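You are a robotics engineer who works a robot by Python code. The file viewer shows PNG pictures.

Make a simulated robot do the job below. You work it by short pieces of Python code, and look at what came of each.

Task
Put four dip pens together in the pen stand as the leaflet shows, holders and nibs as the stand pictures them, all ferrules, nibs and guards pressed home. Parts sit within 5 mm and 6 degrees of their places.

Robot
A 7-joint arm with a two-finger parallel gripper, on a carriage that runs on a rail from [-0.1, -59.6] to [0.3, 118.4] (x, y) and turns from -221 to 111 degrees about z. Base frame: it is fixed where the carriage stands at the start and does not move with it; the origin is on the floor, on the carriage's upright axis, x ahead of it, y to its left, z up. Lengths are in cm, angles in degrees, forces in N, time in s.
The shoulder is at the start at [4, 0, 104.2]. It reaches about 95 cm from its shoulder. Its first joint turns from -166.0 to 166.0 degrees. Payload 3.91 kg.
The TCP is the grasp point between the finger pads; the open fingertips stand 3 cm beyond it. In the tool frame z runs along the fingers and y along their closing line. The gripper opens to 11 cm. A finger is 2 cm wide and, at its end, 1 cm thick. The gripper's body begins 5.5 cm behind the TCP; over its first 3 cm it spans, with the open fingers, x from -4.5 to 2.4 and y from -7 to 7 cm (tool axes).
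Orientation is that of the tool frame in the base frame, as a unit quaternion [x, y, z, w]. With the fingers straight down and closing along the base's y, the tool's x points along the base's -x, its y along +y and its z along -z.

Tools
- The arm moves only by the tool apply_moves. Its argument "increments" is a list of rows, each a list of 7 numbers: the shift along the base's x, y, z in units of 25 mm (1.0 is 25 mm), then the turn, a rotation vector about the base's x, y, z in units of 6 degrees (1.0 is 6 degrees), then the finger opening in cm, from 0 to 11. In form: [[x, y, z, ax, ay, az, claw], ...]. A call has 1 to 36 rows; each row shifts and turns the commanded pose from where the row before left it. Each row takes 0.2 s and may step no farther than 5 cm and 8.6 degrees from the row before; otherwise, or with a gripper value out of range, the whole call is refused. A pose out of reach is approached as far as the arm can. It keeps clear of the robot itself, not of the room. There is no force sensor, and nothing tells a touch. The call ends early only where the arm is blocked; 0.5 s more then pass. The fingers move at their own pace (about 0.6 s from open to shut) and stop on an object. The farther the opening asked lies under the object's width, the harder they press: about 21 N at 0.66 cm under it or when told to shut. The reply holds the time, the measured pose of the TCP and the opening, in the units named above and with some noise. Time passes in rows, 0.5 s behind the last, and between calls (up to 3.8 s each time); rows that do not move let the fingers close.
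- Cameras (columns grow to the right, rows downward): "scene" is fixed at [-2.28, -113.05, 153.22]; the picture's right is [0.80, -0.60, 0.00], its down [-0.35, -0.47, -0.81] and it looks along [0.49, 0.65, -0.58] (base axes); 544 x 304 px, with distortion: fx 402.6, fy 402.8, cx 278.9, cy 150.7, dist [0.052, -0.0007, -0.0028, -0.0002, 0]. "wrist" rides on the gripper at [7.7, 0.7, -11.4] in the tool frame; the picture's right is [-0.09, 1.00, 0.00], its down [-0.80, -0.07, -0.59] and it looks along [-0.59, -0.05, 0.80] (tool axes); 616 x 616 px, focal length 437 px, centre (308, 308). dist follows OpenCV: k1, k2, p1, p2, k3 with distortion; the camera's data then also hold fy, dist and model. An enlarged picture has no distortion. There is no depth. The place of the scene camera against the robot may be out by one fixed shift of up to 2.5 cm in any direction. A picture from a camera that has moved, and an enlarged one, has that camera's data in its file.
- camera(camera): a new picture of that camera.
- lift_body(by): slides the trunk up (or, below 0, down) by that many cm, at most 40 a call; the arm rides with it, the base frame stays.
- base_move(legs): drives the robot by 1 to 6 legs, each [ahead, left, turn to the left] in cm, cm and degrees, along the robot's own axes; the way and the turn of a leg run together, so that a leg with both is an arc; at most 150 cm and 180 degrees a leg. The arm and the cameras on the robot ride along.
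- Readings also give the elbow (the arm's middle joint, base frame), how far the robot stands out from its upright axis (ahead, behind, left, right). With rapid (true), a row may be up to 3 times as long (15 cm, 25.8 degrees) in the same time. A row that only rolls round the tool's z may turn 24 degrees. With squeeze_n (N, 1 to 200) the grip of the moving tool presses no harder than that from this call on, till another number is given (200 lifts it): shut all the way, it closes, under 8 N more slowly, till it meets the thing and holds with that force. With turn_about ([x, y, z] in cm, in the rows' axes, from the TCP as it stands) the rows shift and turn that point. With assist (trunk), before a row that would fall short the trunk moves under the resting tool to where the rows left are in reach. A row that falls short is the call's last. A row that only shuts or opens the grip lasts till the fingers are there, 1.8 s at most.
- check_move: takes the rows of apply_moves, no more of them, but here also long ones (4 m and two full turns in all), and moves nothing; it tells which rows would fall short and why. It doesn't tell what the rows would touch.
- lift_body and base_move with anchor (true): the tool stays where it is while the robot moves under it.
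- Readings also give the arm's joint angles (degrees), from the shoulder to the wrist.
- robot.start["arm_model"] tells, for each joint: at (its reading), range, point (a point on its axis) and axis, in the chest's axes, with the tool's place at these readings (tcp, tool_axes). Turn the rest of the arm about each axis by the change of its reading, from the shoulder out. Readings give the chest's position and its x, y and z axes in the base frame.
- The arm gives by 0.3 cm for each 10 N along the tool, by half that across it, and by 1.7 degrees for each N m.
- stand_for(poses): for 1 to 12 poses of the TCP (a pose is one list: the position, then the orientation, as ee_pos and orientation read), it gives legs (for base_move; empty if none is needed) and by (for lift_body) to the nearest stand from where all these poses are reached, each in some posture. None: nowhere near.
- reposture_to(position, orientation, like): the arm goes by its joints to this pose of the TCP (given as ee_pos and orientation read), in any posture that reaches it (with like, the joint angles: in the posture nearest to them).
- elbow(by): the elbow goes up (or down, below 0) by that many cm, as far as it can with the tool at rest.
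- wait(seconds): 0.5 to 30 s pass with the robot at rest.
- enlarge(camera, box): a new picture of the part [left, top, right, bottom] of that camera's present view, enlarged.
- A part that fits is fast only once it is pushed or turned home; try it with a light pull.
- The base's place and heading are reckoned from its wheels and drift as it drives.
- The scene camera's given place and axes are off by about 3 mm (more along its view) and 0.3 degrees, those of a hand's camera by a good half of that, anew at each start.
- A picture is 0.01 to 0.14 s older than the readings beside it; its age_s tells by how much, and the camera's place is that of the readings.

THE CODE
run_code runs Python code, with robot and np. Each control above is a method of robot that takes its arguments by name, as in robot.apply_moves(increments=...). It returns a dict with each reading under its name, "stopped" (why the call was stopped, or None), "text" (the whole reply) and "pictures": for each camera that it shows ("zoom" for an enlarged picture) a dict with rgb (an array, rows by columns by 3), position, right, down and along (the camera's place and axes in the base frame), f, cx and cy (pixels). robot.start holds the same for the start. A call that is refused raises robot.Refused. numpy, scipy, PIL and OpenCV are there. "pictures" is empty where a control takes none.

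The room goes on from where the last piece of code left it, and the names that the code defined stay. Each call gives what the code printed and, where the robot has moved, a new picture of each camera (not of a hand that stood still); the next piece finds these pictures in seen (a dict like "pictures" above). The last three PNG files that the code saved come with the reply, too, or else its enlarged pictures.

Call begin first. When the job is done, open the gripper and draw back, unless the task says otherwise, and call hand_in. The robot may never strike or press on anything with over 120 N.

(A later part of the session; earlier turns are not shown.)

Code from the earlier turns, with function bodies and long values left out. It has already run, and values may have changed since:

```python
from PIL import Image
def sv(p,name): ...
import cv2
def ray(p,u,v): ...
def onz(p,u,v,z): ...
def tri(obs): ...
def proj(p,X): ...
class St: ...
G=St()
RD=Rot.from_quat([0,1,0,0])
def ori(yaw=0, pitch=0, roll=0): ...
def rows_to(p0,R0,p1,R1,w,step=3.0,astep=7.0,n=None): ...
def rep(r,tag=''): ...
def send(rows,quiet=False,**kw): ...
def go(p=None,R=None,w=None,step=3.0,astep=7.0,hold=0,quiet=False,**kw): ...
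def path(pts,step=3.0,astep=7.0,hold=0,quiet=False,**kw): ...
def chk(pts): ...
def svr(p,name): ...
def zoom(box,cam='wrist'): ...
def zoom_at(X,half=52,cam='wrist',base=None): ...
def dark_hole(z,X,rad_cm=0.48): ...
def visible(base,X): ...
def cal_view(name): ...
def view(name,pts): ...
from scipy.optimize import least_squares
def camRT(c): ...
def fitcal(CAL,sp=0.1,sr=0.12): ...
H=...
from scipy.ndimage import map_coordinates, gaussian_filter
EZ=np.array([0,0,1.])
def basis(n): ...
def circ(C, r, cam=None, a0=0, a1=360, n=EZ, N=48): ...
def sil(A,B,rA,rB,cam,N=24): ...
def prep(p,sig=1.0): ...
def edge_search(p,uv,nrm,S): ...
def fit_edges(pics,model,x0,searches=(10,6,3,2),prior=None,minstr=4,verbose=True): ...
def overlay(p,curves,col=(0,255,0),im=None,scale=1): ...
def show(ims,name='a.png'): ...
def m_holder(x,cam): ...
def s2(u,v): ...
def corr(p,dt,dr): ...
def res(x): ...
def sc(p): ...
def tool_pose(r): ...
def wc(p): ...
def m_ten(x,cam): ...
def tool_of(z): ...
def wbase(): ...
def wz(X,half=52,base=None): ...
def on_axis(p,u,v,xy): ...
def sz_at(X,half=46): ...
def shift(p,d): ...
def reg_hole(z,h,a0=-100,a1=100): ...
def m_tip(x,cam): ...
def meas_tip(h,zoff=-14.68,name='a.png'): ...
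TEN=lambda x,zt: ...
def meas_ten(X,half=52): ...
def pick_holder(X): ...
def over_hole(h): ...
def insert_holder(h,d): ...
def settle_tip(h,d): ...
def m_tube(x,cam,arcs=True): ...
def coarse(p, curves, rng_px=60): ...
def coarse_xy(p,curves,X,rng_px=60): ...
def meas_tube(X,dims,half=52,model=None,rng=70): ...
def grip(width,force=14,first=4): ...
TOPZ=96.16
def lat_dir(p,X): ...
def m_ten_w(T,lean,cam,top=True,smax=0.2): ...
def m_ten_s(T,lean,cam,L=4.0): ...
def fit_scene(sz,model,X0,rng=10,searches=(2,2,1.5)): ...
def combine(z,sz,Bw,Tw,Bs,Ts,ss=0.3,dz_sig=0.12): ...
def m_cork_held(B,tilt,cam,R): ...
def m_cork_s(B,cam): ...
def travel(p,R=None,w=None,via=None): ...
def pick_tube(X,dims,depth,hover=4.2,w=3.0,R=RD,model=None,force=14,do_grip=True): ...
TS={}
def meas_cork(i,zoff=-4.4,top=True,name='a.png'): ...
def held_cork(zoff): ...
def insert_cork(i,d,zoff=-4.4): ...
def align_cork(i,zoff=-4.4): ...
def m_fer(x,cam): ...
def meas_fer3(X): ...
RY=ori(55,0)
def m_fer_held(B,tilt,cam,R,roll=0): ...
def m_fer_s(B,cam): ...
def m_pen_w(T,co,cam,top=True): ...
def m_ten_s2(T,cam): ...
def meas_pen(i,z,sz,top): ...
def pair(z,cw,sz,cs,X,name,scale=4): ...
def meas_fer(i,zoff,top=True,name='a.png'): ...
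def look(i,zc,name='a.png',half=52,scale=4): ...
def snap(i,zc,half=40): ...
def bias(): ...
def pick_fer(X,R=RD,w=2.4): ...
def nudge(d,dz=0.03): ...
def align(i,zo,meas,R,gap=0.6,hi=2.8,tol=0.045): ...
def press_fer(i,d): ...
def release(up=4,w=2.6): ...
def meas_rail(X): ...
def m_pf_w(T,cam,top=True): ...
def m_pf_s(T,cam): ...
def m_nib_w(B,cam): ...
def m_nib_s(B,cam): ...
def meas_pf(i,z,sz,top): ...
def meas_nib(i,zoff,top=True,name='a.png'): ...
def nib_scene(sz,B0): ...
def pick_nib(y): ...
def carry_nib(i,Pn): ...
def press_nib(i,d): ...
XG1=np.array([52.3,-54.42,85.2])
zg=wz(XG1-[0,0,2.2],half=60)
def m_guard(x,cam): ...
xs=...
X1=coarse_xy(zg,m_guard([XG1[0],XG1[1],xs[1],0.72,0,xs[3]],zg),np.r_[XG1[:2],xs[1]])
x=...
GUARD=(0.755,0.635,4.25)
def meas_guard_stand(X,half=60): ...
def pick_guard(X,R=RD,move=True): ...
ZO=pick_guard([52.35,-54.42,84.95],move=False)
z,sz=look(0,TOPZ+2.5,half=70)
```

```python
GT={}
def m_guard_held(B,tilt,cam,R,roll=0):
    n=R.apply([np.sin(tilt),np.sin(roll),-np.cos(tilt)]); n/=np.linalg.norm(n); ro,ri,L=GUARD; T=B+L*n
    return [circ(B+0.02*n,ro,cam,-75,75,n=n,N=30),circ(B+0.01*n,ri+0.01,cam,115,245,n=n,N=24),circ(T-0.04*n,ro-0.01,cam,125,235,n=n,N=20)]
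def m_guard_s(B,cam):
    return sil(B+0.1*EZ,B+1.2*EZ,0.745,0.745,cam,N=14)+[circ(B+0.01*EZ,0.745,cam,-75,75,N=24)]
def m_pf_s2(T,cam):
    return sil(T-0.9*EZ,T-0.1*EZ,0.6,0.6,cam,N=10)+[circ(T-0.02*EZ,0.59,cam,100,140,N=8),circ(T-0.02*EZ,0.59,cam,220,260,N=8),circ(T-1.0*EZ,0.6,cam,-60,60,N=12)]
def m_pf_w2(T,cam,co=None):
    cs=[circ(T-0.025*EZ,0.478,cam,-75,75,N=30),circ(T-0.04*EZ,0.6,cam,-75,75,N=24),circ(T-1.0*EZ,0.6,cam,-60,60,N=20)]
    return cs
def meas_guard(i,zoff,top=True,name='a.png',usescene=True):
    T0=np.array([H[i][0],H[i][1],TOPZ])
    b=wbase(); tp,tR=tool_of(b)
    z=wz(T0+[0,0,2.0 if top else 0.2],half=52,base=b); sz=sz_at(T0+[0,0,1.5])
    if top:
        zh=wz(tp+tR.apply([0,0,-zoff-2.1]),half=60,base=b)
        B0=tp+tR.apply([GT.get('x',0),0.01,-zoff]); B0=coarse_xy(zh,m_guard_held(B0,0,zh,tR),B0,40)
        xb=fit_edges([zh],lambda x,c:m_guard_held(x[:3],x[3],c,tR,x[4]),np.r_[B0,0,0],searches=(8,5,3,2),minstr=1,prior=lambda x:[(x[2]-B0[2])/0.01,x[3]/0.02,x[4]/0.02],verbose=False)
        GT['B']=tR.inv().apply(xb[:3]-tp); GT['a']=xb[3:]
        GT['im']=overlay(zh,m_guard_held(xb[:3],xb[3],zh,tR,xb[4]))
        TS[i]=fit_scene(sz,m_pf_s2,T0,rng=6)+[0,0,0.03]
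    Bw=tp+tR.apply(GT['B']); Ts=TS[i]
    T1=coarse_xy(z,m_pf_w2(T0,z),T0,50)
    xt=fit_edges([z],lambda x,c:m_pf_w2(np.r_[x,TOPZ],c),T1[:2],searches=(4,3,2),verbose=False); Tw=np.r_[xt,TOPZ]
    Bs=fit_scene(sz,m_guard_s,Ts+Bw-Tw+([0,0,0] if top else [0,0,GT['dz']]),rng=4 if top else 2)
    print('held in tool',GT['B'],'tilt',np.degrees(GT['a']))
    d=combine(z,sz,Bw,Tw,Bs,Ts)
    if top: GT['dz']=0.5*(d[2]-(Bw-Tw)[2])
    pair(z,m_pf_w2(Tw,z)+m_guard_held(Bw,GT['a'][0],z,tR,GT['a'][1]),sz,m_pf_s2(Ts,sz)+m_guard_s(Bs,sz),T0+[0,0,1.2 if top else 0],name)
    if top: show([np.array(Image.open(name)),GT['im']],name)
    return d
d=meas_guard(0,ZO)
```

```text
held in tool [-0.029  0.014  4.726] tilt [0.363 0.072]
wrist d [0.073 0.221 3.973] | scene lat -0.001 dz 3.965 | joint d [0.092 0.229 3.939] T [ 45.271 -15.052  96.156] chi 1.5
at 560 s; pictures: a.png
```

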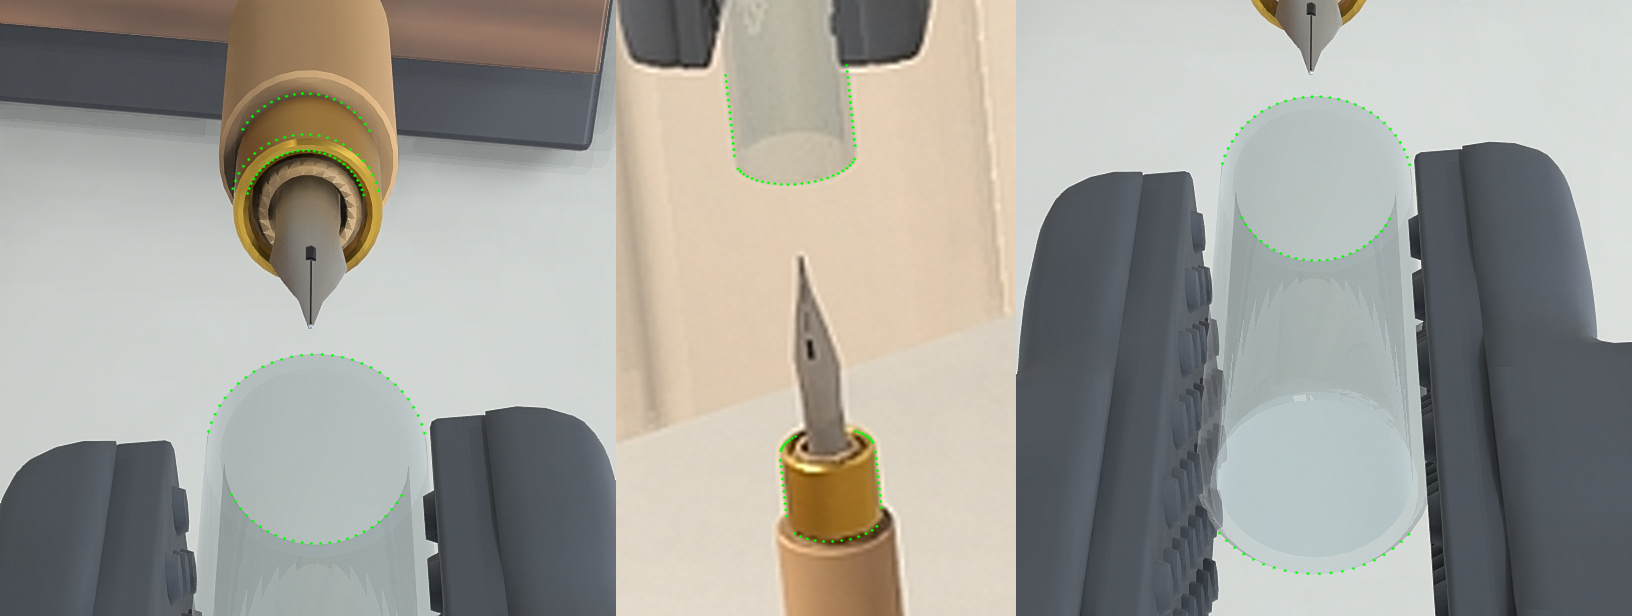

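```python
def guard_down(i,zo,d):
    assert np.linalg.norm(d[:2])<0.7
    for k in range(3):
        n=np.linalg.norm(d[:2])
        if n<0.09: break
        kk=max(0.4*n,n-0.05)/n
        go(G.p-[kk*d[0],kk*d[1],max(0,d[2]-3.6)*0.6],hold=2,quiet=True); d=meas_guard(i,zo)
    assert np.linalg.norm(d[:2])<0.15
    go(G.p-[0.3*d[0],0.3*d[1],d[2]-0.8],step=0.5,hold=3,quiet=True)
    d=meas_guard(i,zo,top=False,name='b.png')
    for k in range(4):
        if np.linalg.norm(d[:2])<0.045: break
        assert np.linalg.norm(d[:2])<0.3
        nudge(d); d=meas_guard(i,zo,top=False,name='b.png')
    return d
d=guard_down(0,ZO,d)
```

```text
held in tool [-0.029  0.014  4.726] tilt [0.361 0.071]
wrist d [-0.037  0.027  3.731] | scene lat -0.032 dz 3.756 | joint d [-0.042  0.013  3.77 ] T [ 45.269 -15.046  96.151] chi 0.9
held in tool [-0.029  0.014  4.726] tilt [0.361 0.071]
wrist d [-0.035 -0.024  0.802] | scene lat -0.004 dz 0.784 | joint d [-0.016 -0.007  0.749] T [ 45.238 -15.103  96.175] chi 0.3
at 562 s; pictures: scene, wrist, a.png, b.png
```

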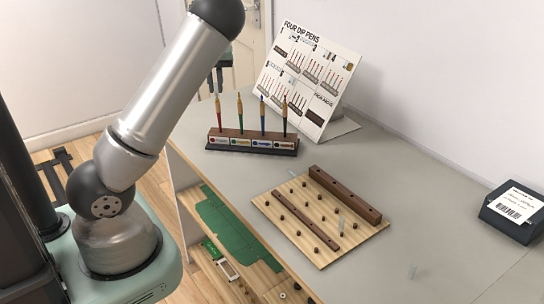

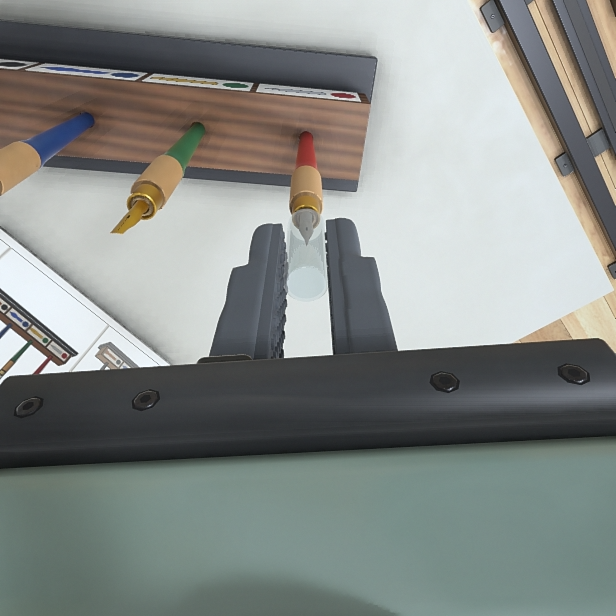

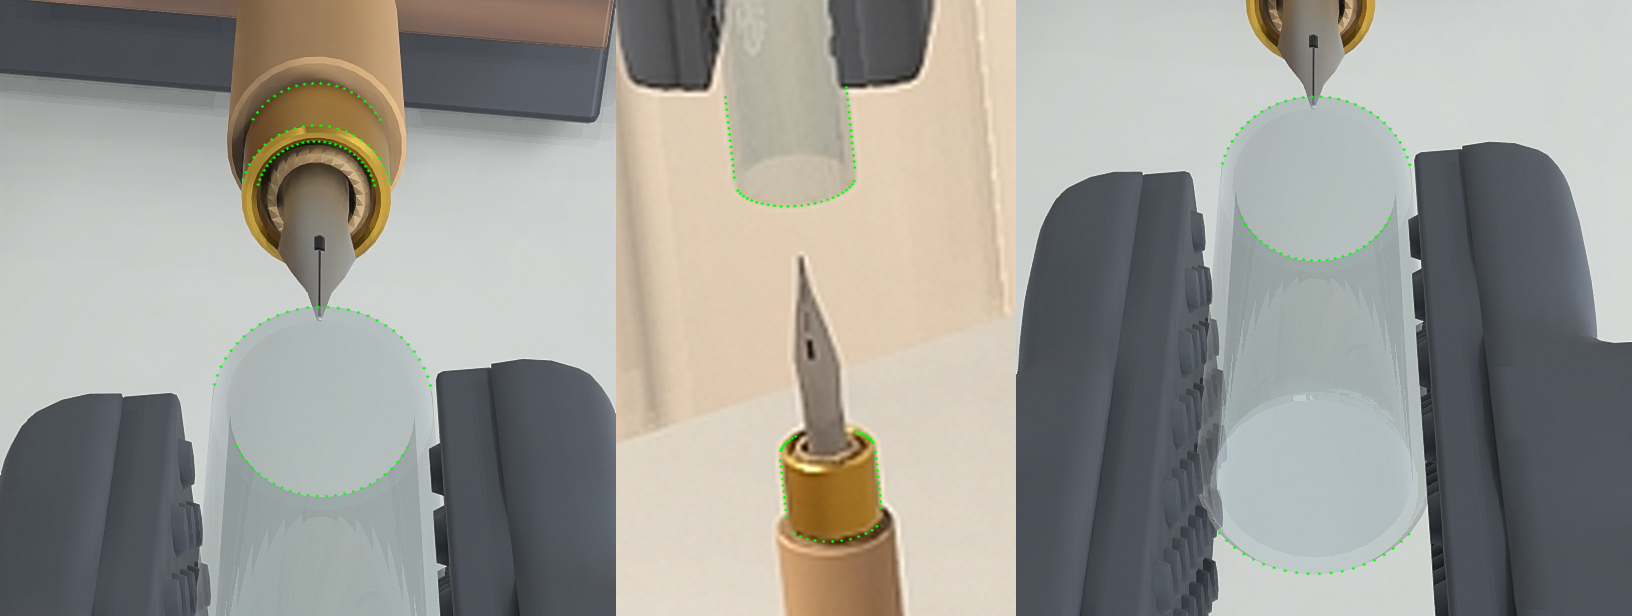

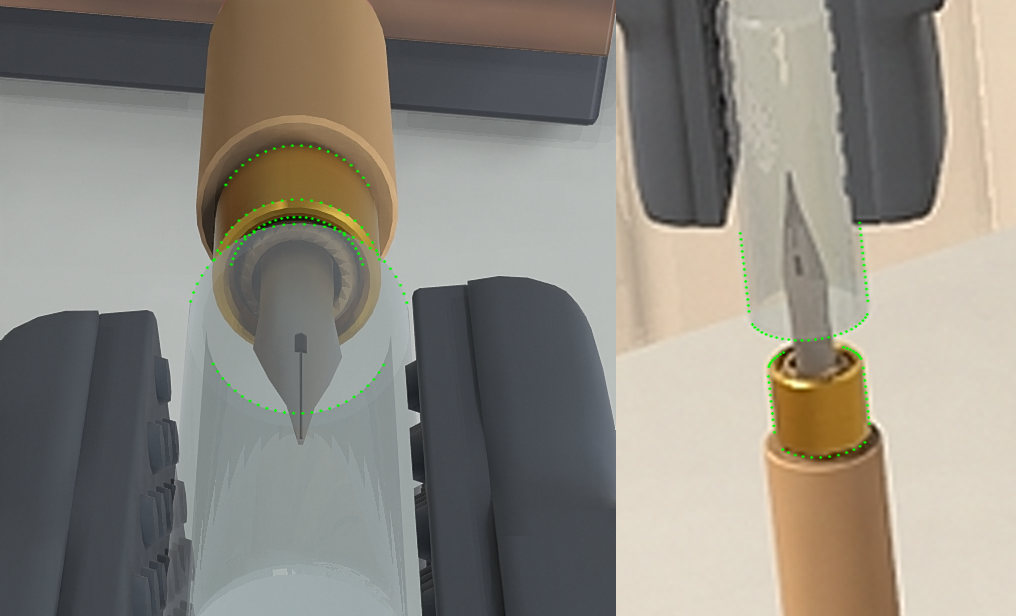

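```python
z0=G.last['ee_pos'][2]-G.p[2]
go(G.p+[0,0,-d[2]-0.5],step=0.13,hold=2); ims=[snap(0,TOPZ-0.3)]
assert G.last['ee_pos'][2]-G.p[2]-z0<0.3
go(hold=2,squeeze_n=21,quiet=True)
for dz in (0.45,0.25,0.25):
    go(G.p+[0,0,-dz],step=0.1,hold=2); ims.append(snap(0,TOPZ-0.3))
show(ims)
```

```text
t 564.7 pos [ 45.17 -15.16 100.84] err [-0.236 -0.186  0.369] rot err [ 0.31 -0.1  -0.08] w 1.42 J [8.3, 43.0, 68.1, 97.2, -42.4, 69.7, 15.4] chest z 104.25 
Traceback (most recent call last):
  File "code96", line 4, in <module>
    assert G.last['ee_pos'][2]-G.p[2]-z0<0.3
           ^^^^^^^^^^^^^^^^^^^^^^^^^^^^^^^^^
AssertionError
at 565 s; pictures: scene, wrist, 1067_zoom.png, 1068_zoom.png
```

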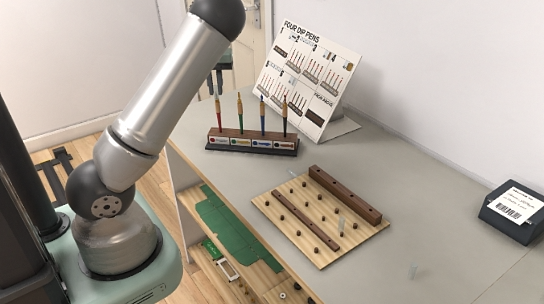

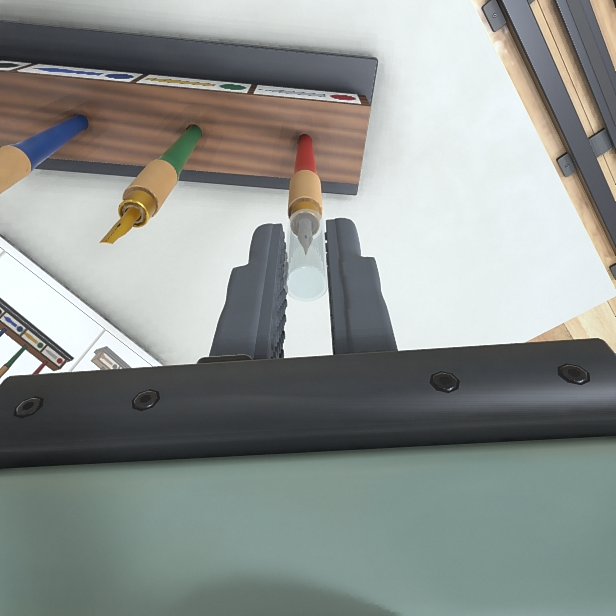

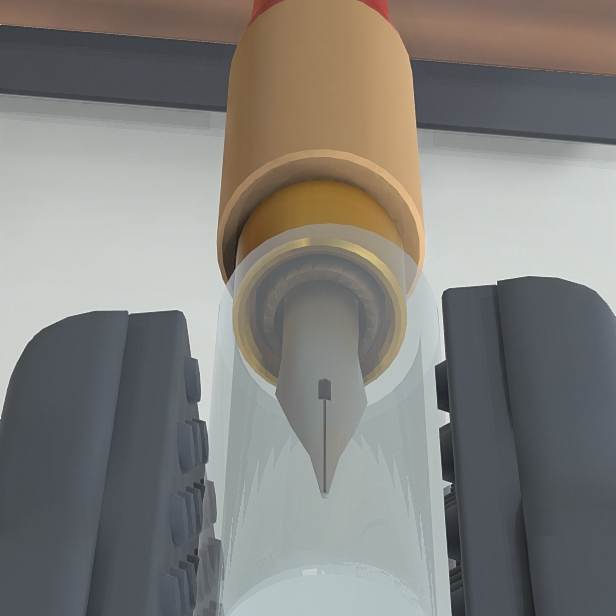

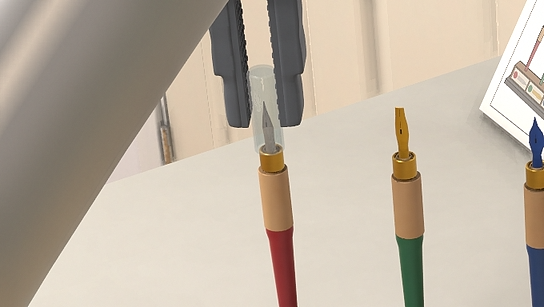

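```python
def m_pf_w3(T,cam): return [circ(T-0.025*EZ,0.478,cam,-110,110,N=30),circ(T-0.025*EZ,0.595,cam,70,130,N=14),circ(T-0.025*EZ,0.595,cam,-130,-70,N=14),circ(T-1.0*EZ,0.6,cam,-60,60,N=24)]
def guard_close(i,gap,name='a.png'):
    T0=np.array([H[i][0],H[i][1],TOPZ]); z=wz(T0); tp,tR=tool_of(z); Bw=tp+tR.apply(GT['B'])
    T1=Bw-[0,0,gap]; T1=coarse_xy(z,m_pf_w3(T1,z),T1,24)
    x=fit_edges([z],lambda x,c:m_pf_w3(np.r_[x,T1[2]],c),T1[:2],searches=(4,3,2),minstr=2,verbose=False); Tw=np.r_[x,T1[2]]
    d=Bw-Tw; print('d',d,'in tool',tR.inv().apply(d),'reading gap %.2f'%(Bw[2]-TOPZ))
    show(overlay(z,m_guard_held(Bw,GT['a'][0],z,tR,GT['a'][1]),col=(255,0,0),im=overlay(z,m_pf_w3(Tw,z))),name)
    return d
d0=guard_close(0,0.0)
go(G.p+[0,0,0.7],step=0.2,hold=2)
d=guard_close(0,0.2,'b.png')
z,sz=look(0,TOPZ,'c.png')
```

```text
d [-0.012  0.077  0.   ] in tool [-0.056  0.054  0.   ] reading gap 0.12
 t 566.0 pos [ 45.25 -15.15 101.21] err [-0.156 -0.176  0.039] rot err [ 0.26  0.   -0.08] w 1.42 J [8.6, 42.7, 68.3, 97.1, -41.9, 70.1, 15.0] chest z 104.25 
d [-0.023  0.037  0.2  ] in tool [-0.017  0.041 -0.2  ] reading gap 0.35
at 566 s; pictures: scene, wrist, a.png, b.png, c.png
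```

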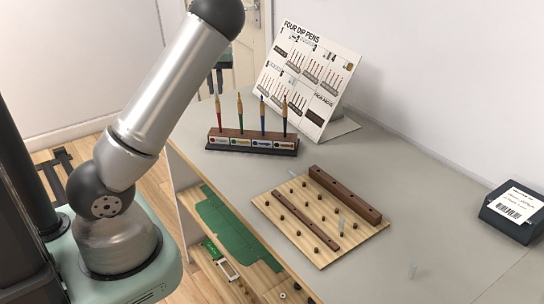

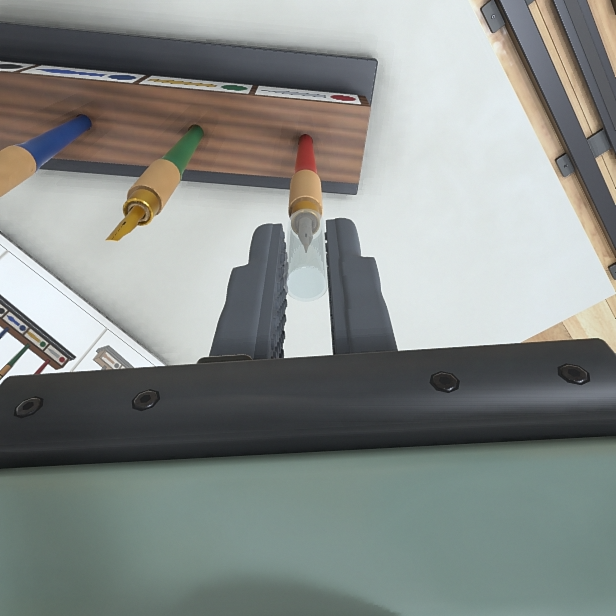

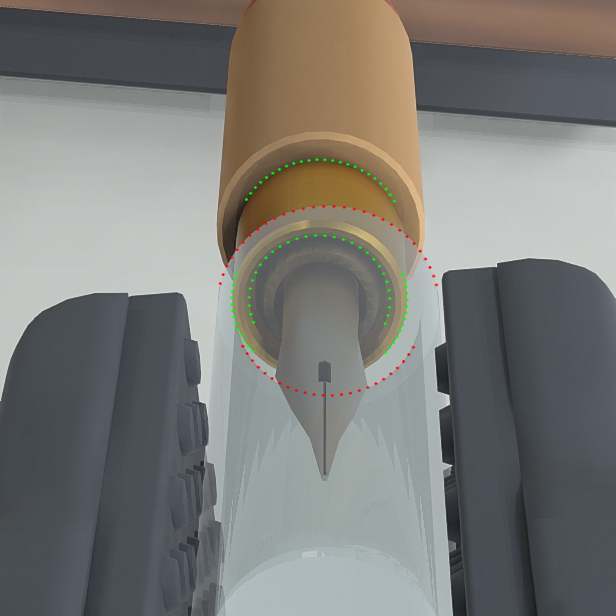

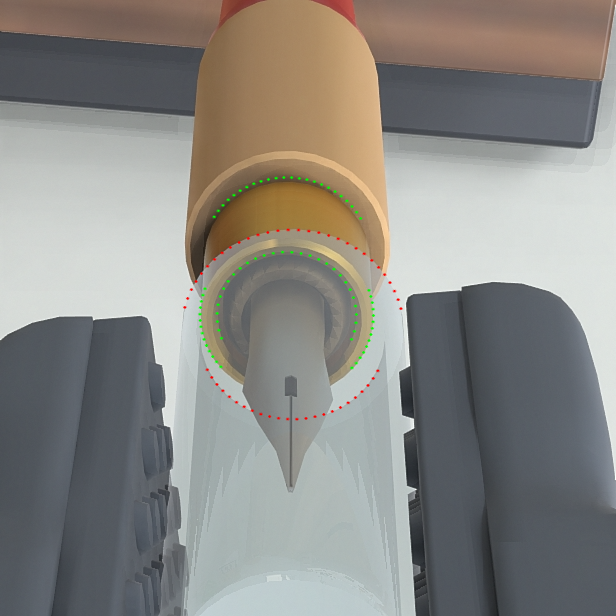

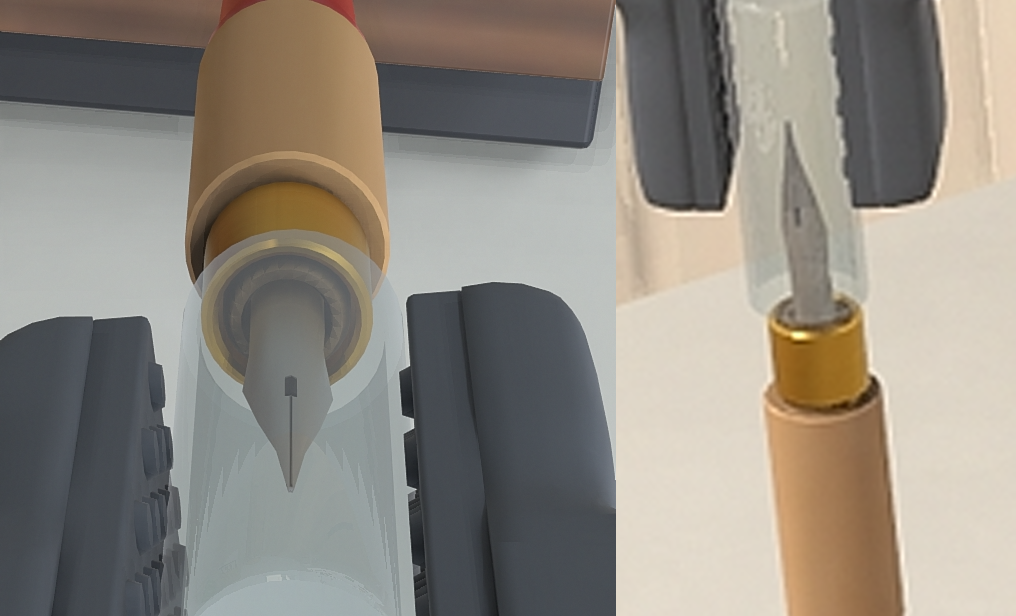

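```python
go(G.p+[0.01,-0.025,-0.2],step=0.1,hold=2)
d=guard_close(0,0.1,'b.png')
z,sz=look(0,TOPZ,'c.png')
```

```text
t 567.1 pos [ 45.25 -15.38 100.98] err [-0.166 -0.381  0.009] rot err [ 0.26  0.   -0.08] w 1.42 J [8.5, 42.8, 68.2, 97.2, -42.0, 69.9, 15.1] chest z 104.25 
d [-0.061  0.028  0.1  ] in tool [ 0.012  0.066 -0.1  ] reading gap 0.04
at 567 s; pictures: scene, wrist, b.png, c.png
```

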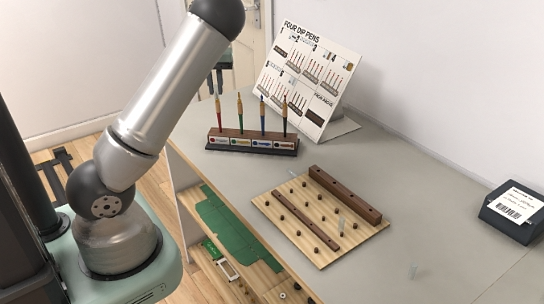

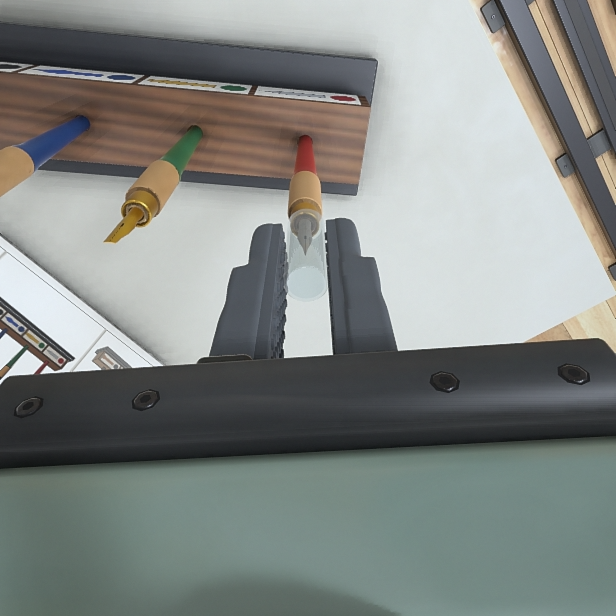

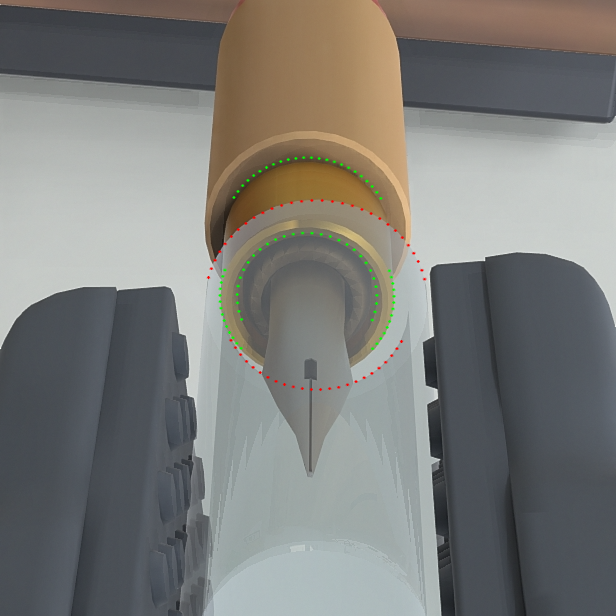

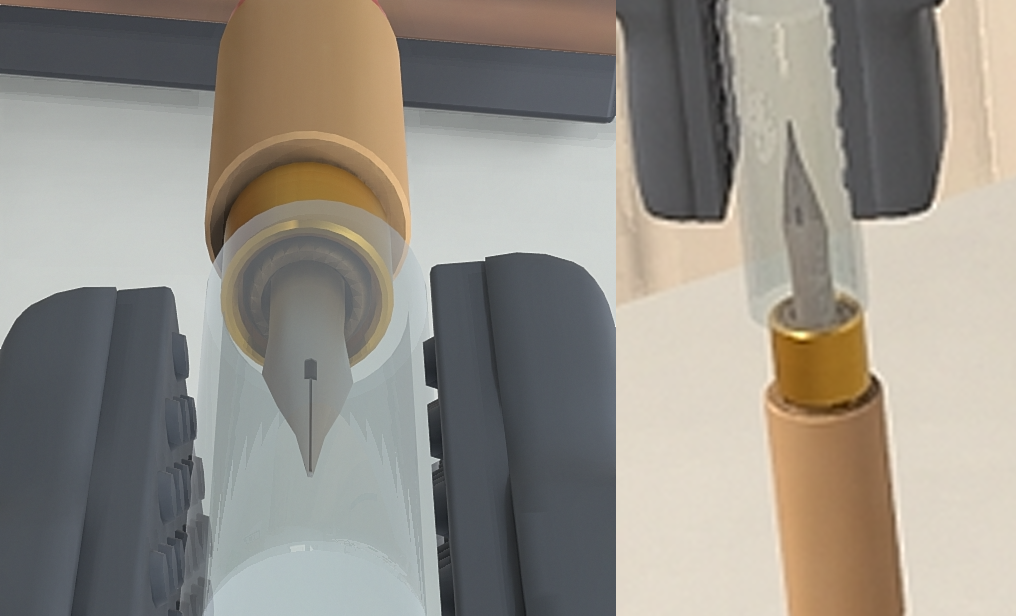

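```python
for k in range(6):
    n=np.linalg.norm(d[:2])
    if n<0.03: break
    s_=min(0.03,0.5*n)/n
    go(G.p-[s_*d[0],s_*d[1],0],hold=1,quiet=True)
    d=guard_close(0,0.1,'b.png')
z,sz=look(0,TOPZ,'c.png')
```

```text
d [-0.056  0.026  0.1  ] in tool [ 0.01   0.061 -0.1  ] reading gap 0.05
d [-0.011  0.004  0.1  ] in tool [ 0.003  0.012 -0.1  ] reading gap 0.25
at 568 s; pictures: scene, wrist, b.png, c.png
```

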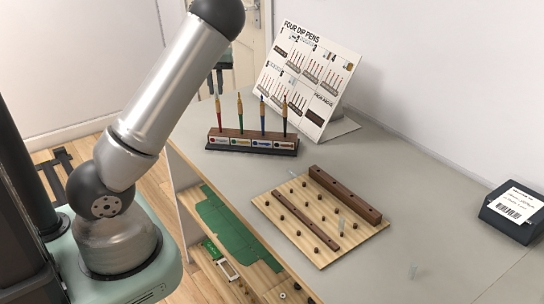

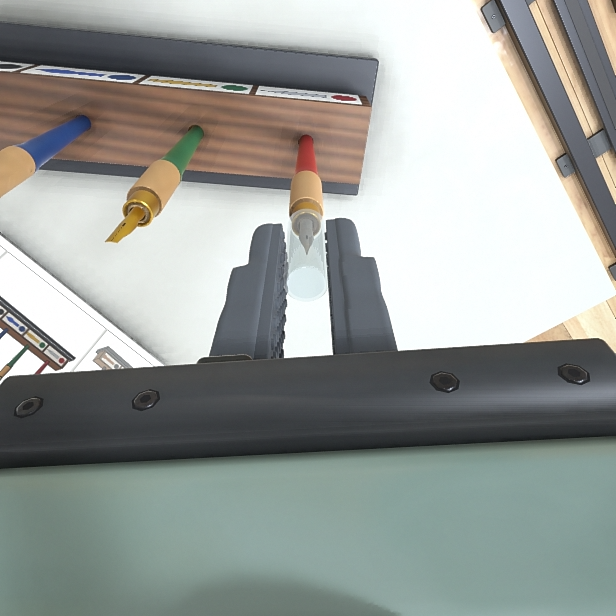

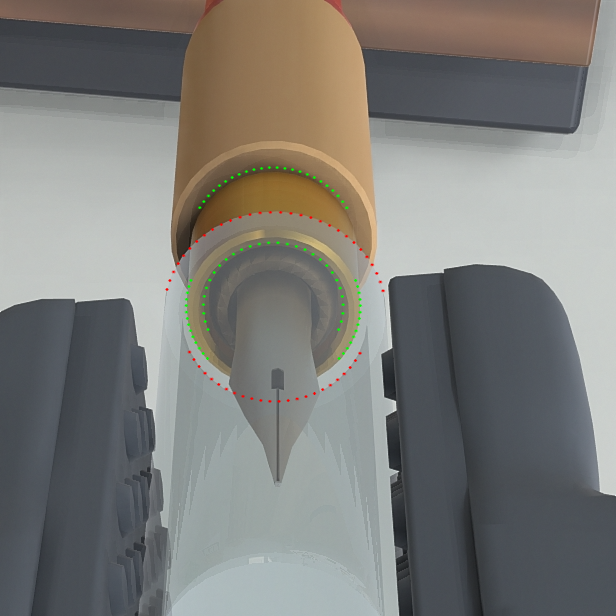

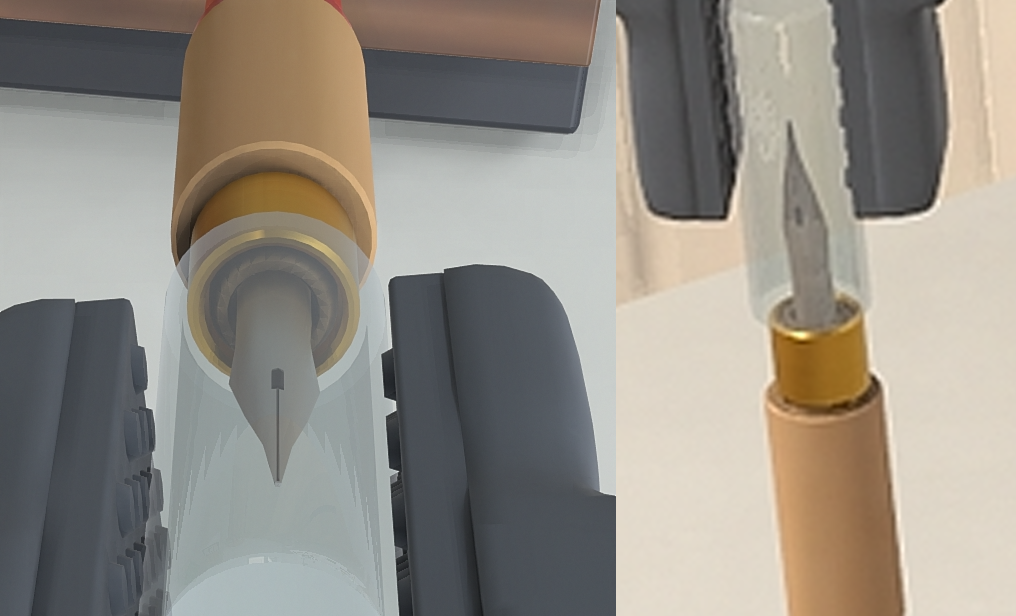

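```python
ims=[snap(0,TOPZ-0.3)]
go(G.p+[0.02,-0.014,-0.35],step=0.07,hold=2); ims.append(snap(0,TOPZ-0.3))
d=guard_close(0,-0.2,'b.png')
show(ims)
```

```text
t 569.9 pos [ 45.18 -15.18 100.73] err [-0.311 -0.141  0.109] rot err [ 0.36  0.06 -0.08] w 1.42 J [8.5, 42.9, 68.0, 97.3, -42.1, 69.6, 15.0] chest z 104.25 
d [ 0.075  0.023 -0.2  ] in tool [-0.061 -0.049  0.2  ] reading gap 0.11
at 570 s; pictures: scene, wrist, b.png, a.png
```

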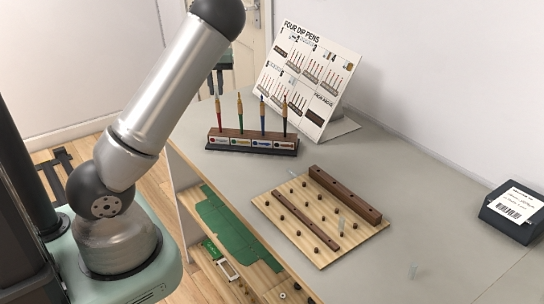

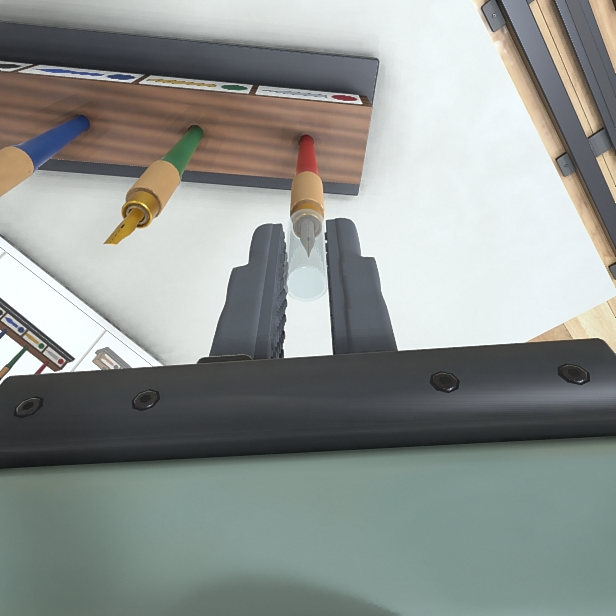

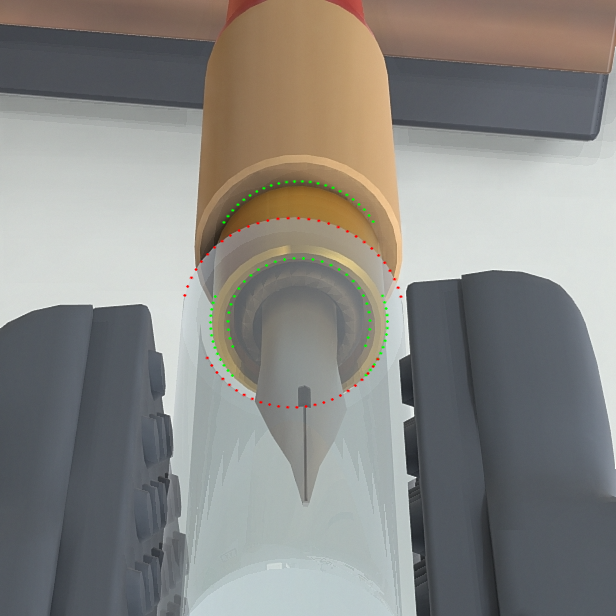

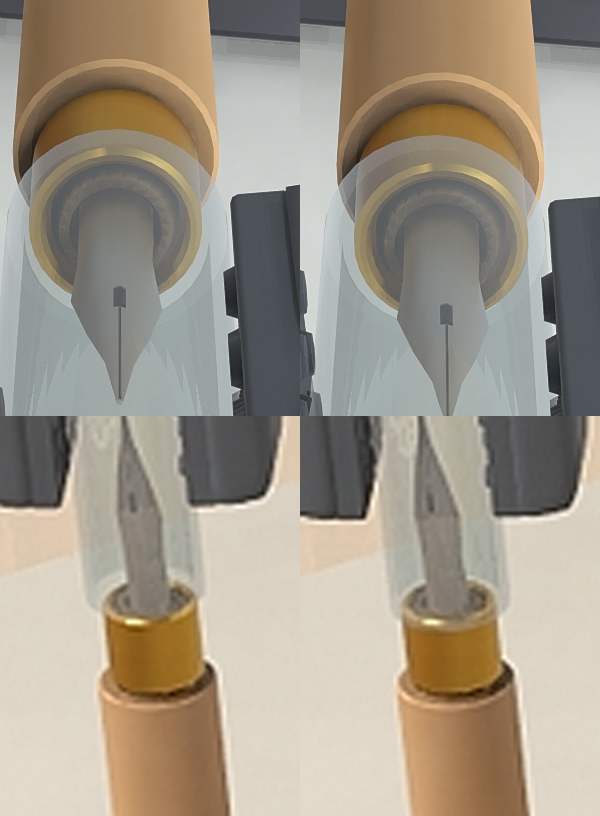

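```python
def finger_ref(i,Bs):
    # template of the two fingertips in the scene picture, tied to the held part's end Bs
    T0=np.array([H[i][0],H[i][1],TOPZ]); sz=sz_at(T0+[0,0,1.5])
    GT['ref']=(sz,np.array(Bs,float))
def finger_track(sz,guess):
    s0,B0=GT['ref']; assert abs(s0['cx']-sz['cx'])<1e-6 and abs(s0['cy']-sz['cy'])<1e-6
    a=np.minimum(np.asarray(s0['rgb']).astype(np.float32).mean(2),150); b=np.minimum(np.asarray(sz['rgb']).astype(np.float32).mean(2),150)
    tip=B0+[0,0,GT['B'][2]-3.0]; u,v=proj(s0,tip); du,dv=proj(s0,guess)-proj(s0,B0)
    yy,xx=np.mgrid[int(v-34):int(v+9),int(u-42):int(u+43)]
    m=(np.abs(xx-u)>16)&(cv2.dilate((a<105).astype(np.uint8),np.ones((3,3),np.uint8))[yy,xx]>0)
    a=gaussian_filter(a,0.7); b=gaussian_filter(b,0.7); ref=a[yy,xx][m]; X=xx[m].astype(float); Y=yy[m].astype(float)
    f=lambda p:map_coordinates(b,[Y+p[1],X+p[0]],order=3,mode='nearest',prefilter=False)*p[2]-map_coordinates(a,[Y,X],order=3,mode='nearest',prefilter=False)
    best=min(((np.abs(f([du+i,dv+j,1])).mean(),du+i,dv+j) for i in range(-4,5) for j in range(-5,6)))
    r=least_squares(f,[best[1],best[2],1.0],loss='soft_l1',f_scale=5)
    u0,v0=proj(s0,B0); o,dd=ray(sz,u0+r.x[0],v0+r.x[1]); return o+dd*np.linalg.norm(guess-o)
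def guard_state(i,gap0,name='b.png'):
    T0=np.array([H[i][0],H[i][1],TOPZ]); z=wz(T0); sz=sz_at(T0+[0,0,1.5]); tp,tR=tool_of(z); Bw=tp+tR.apply(GT['B'])
    T1=Bw-[0,0,gap0]; T1=coarse_xy(z,m_pf_w3(T1,z),T1,24)
    x=fit_edges([z],lambda x,c:m_pf_w3(np.r_[x,T1[2]],c),T1[:2],searches=(4,3,2),minstr=2,verbose=False); Tw=np.r_[x,T1[2]]
    Ts=GT['Ts']; Bs=finger_track(sz,Ts+Bw-Tw)
    o,dd=ray(z,*proj(z,Tw)); dd=dd/-dd[2]
    f=lambda g:(proj(sz,Ts+Bw-(Tw+dd*(g-gap0)))-proj(sz,Bs))[1]
    g=gap0-f(gap0)/((f(gap0+0.1)-f(gap0))/0.1); d=Bw-(Tw+dd*(g-gap0))
    print('d',d,'tool',tR.inv().apply(d)[:2],'scene lat res px %.2f'%(proj(sz,Ts+d)-proj(sz,Bs))[0],'cmd z %.2f'%G.p[2])
    if name: show(overlay(z,m_guard_held(Bw,GT['a'][0],z,tR,GT['a'][1]),col=(255,0,0),im=overlay(z,m_pf_w3(Tw,z))),name)
    return d
dc=guard_close(0,-0.02,'b.png')
GT['Ts']=TS[0].copy(); finger_ref(0,TS[0]+dc)
d=guard_state(0,0)
go(G.p+[0,0,0.55],step=0.2,hold=2,quiet=True); d=guard_state(0,0.35)
```

```text
d [ 0.022 -0.041 -0.02 ] in tool [ 0.021 -0.041  0.02 ] reading gap 0.11
d [-0.001 -0.072  0.008] tool [ 0.06 -0.04] scene lat res px -0.14 cmd z 100.62
d [-0.026  0.005  0.303] tool [0.01  0.025] scene lat res px -0.27 cmd z 101.17
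at 571 s; pictures: scene, wrist, b.png
```

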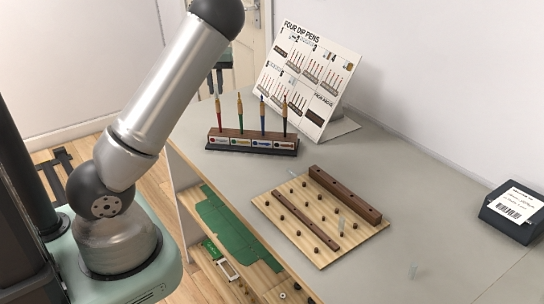

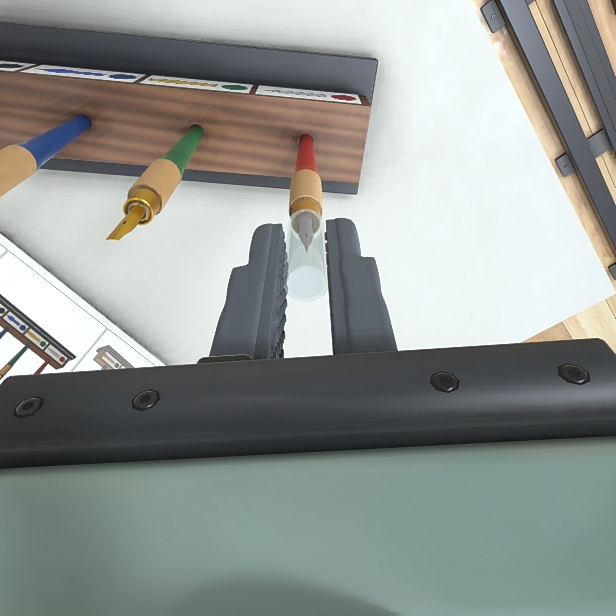

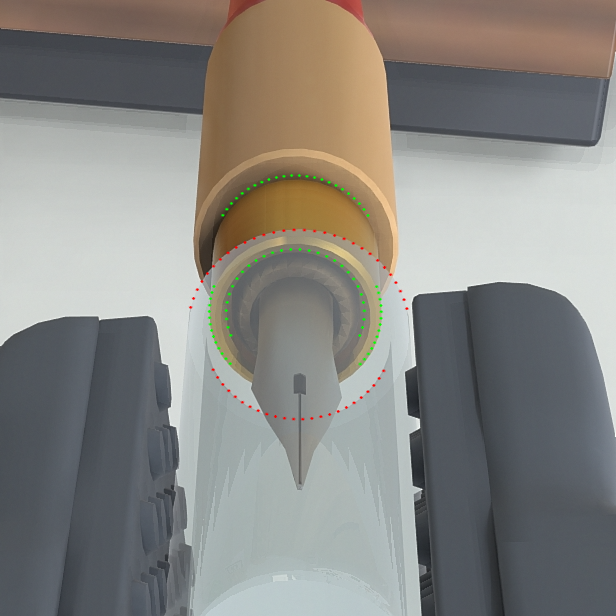

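```python
def m_pf_w3(T,cam): return [circ(T-0.025*EZ,0.478,cam,-115,115,N=46),circ(T-0.025*EZ,0.595,cam,70,135,N=14),circ(T-0.025*EZ,0.595,cam,-135,-70,N=14)]
def creep(i,d,nmax=16,tol=0.03,stop=-0.2):
    held=0
    for k in range(nmax):
        n=np.linalg.norm(d[:2]); zc=G.p[2]
        if d[2]<stop: break
        if d[2]<-0.08: dz=0.1; c=np.zeros(2)
        else:
            c=-d[:2]*min(0.025,0.45*n)/max(n,1e-6) if n>0.015 else np.zeros(2)
            dz=0.1 if (n<tol or d[2]>0.25) else (0.04 if d[2]>0.15 else 0.0)
        go(G.p+[c[0],c[1],-dz],step=0.05,hold=1,quiet=True)
        d1=guard_state(i,d[2]-dz)
        held=max(0,held+dz-(d[2]-d1[2])) if d1[2]<0.06 else 0
        d=d1
        if held>0.22: print('held up'); break
    return d
d=guard_state(0,0.3)
d=creep(0,d)
z,sz=look(0,TOPZ,'c.png')
```

```text
d [-0.021  0.007  0.287] tool [0.006 0.022] scene lat res px -0.21 cmd z 101.17
d [-0.024 -0.006  0.198] tool [0.018 0.017] scene lat res px -0.39 cmd z 101.07
d [-0.049 -0.046  0.193] tool [0.065 0.014] scene lat res px -0.59 cmd z 100.97
d [0.059 0.002 0.096] tool [-0.036 -0.046] scene lat res px 0.13 cmd z 100.93
d [0.066 0.044 0.097] tool [-0.074 -0.028] scene lat res px -1.01 cmd z 100.93
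d [0.015 0.063 0.102] tool [-0.06   0.024] scene lat res px -0.49 cmd z 100.93
d [-0.041 -0.021  0.111] tool [0.041 0.022] scene lat res px -0.47 cmd z 100.93
d [-0.01   0.039  0.108] tool [-0.026  0.031] scene lat res px -0.44 cmd z 100.93
d [0.013 0.064 0.107] tool [-0.06   0.027] scene lat res px -0.48 cmd z 100.93
d [ 0.003 -0.042  0.109] tool [ 0.032 -0.026] scene lat res px -0.04 cmd z 100.93
d [-0.002 -0.042  0.111] tool [ 0.036 -0.023] scene lat res px -1.01 cmd z 100.93
d [-0.101 -0.08   0.291] tool [0.123 0.038] scene lat res px -0.91 cmd z 100.93
d [-0.01   0.038  0.044] tool [-0.025  0.031] scene lat res px -0.66 cmd z 100.83
d [-0.012  0.036  0.046] tool [-0.022  0.031] scene lat res px -0.75 cmd z 100.83
d [-0.012  0.037  0.044] tool [-0.023  0.031] scene lat res px -0.76 cmd z 100.83
d [-0.001  0.034  0.063] tool [-0.027  0.021] scene lat res px -1.49 cmd z 100.83
d [ 0.01  -0.128  0.068] tool [ 0.1   -0.081] scene lat res px -0.67 cmd z 100.83
at 581 s; pictures: scene, wrist, b.png, c.png
```

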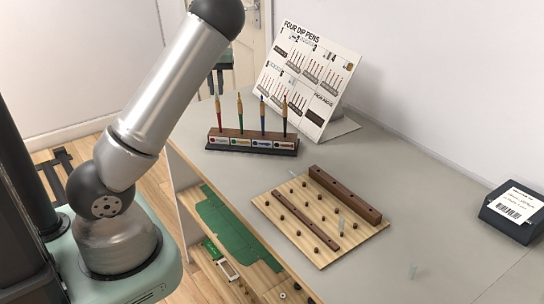

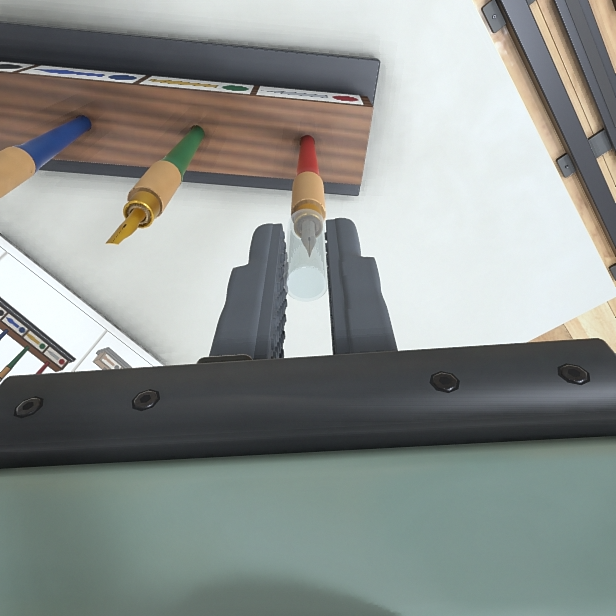

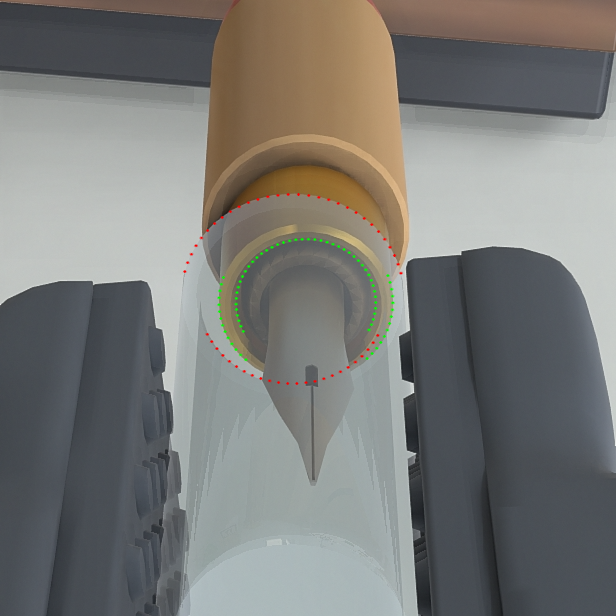

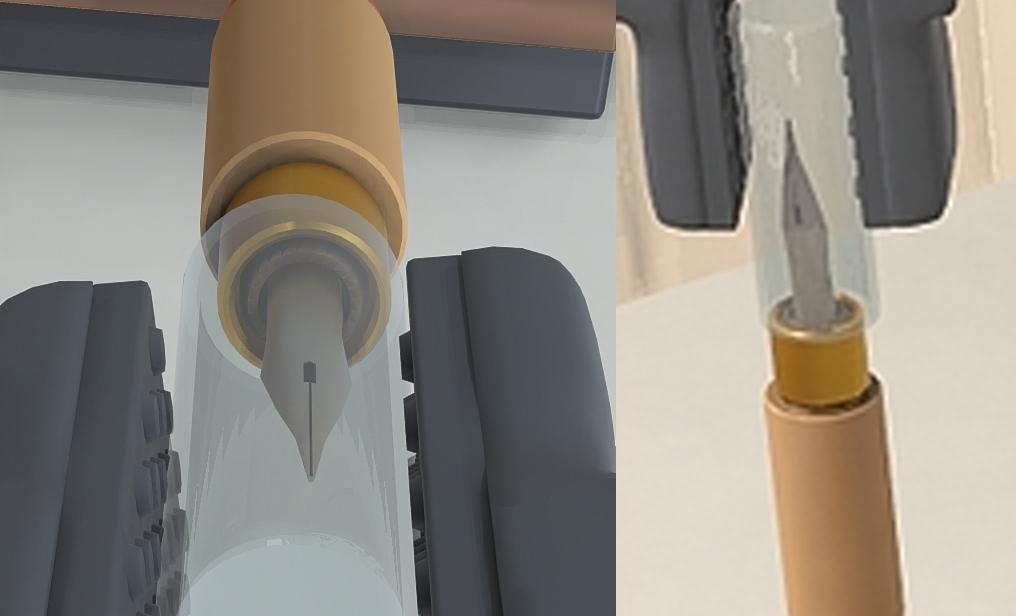

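```python
for k in range(4):
    r=robot.wait(seconds=0.7); d=guard_state(0,0.07); print(r['ee_pos'],r['joint angles'])
go(G.p+[0,0,0.25],step=0.1,hold=1,quiet=True); d=guard_state(0,0.3)
for k in range(3):
    r=robot.wait(seconds=0.7); d=guard_state(0,0.3); print(r['ee_pos'],r['joint angles'])
```

```text
d [ 0.026 -0.077  0.018] tool [ 0.048 -0.066] scene lat res px -0.67 cmd z 100.83
[45.18, -15.35, 100.81] [8.4, 42.7, 67.8, 97.2, -41.9, 69.6, 14.8]
d [ 0.027 -0.076  0.017] tool [ 0.047 -0.065] scene lat res px -0.62 cmd z 100.83
[45.18, -15.35, 100.81] [8.4, 42.7, 67.8, 97.2, -41.9, 69.6, 14.8]
d [ 0.028 -0.075  0.021] tool [ 0.045 -0.066] scene lat res px -0.70 cmd z 100.83
[45.18, -15.35, 100.81] [8.4, 42.7, 67.8, 97.2, -41.9, 69.6, 14.8]
d [ 0.026 -0.078  0.022] tool [ 0.049 -0.066] scene lat res px -0.68 cmd z 100.83
[45.18, -15.35, 100.81] [8.4, 42.7, 67.8, 97.2, -41.9, 69.6, 14.8]
d [ 0.069 -0.087  0.305] tool [ 0.031 -0.106] scene lat res px -0.78 cmd z 101.08
d [ 0.094 -0.139  0.308] tool [ 0.06  -0.156] scene lat res px -0.76 cmd z 101.08
[45.37, -15.35, 101.17] [8.6, 42.5, 67.9, 96.9, -41.7, 69.9, 14.6]
d [ 0.104 -0.124  0.302] tool [ 0.041 -0.156] scene lat res px -0.69 cmd z 101.08
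[45.37, -15.34, 101.17] [8.6, 42.5, 67.9, 96.9, -41.7, 69.9, 14.5]
d [ 0.095 -0.139  0.308] tool [ 0.059 -0.156] scene lat res px -0.74 cmd z 101.08
[45.37, -15.35, 101.17] [8.6, 42.5, 67.9, 96.9, -41.7, 69.9, 14.5]
at 587 s; pictures: scene, wrist, b.png
```

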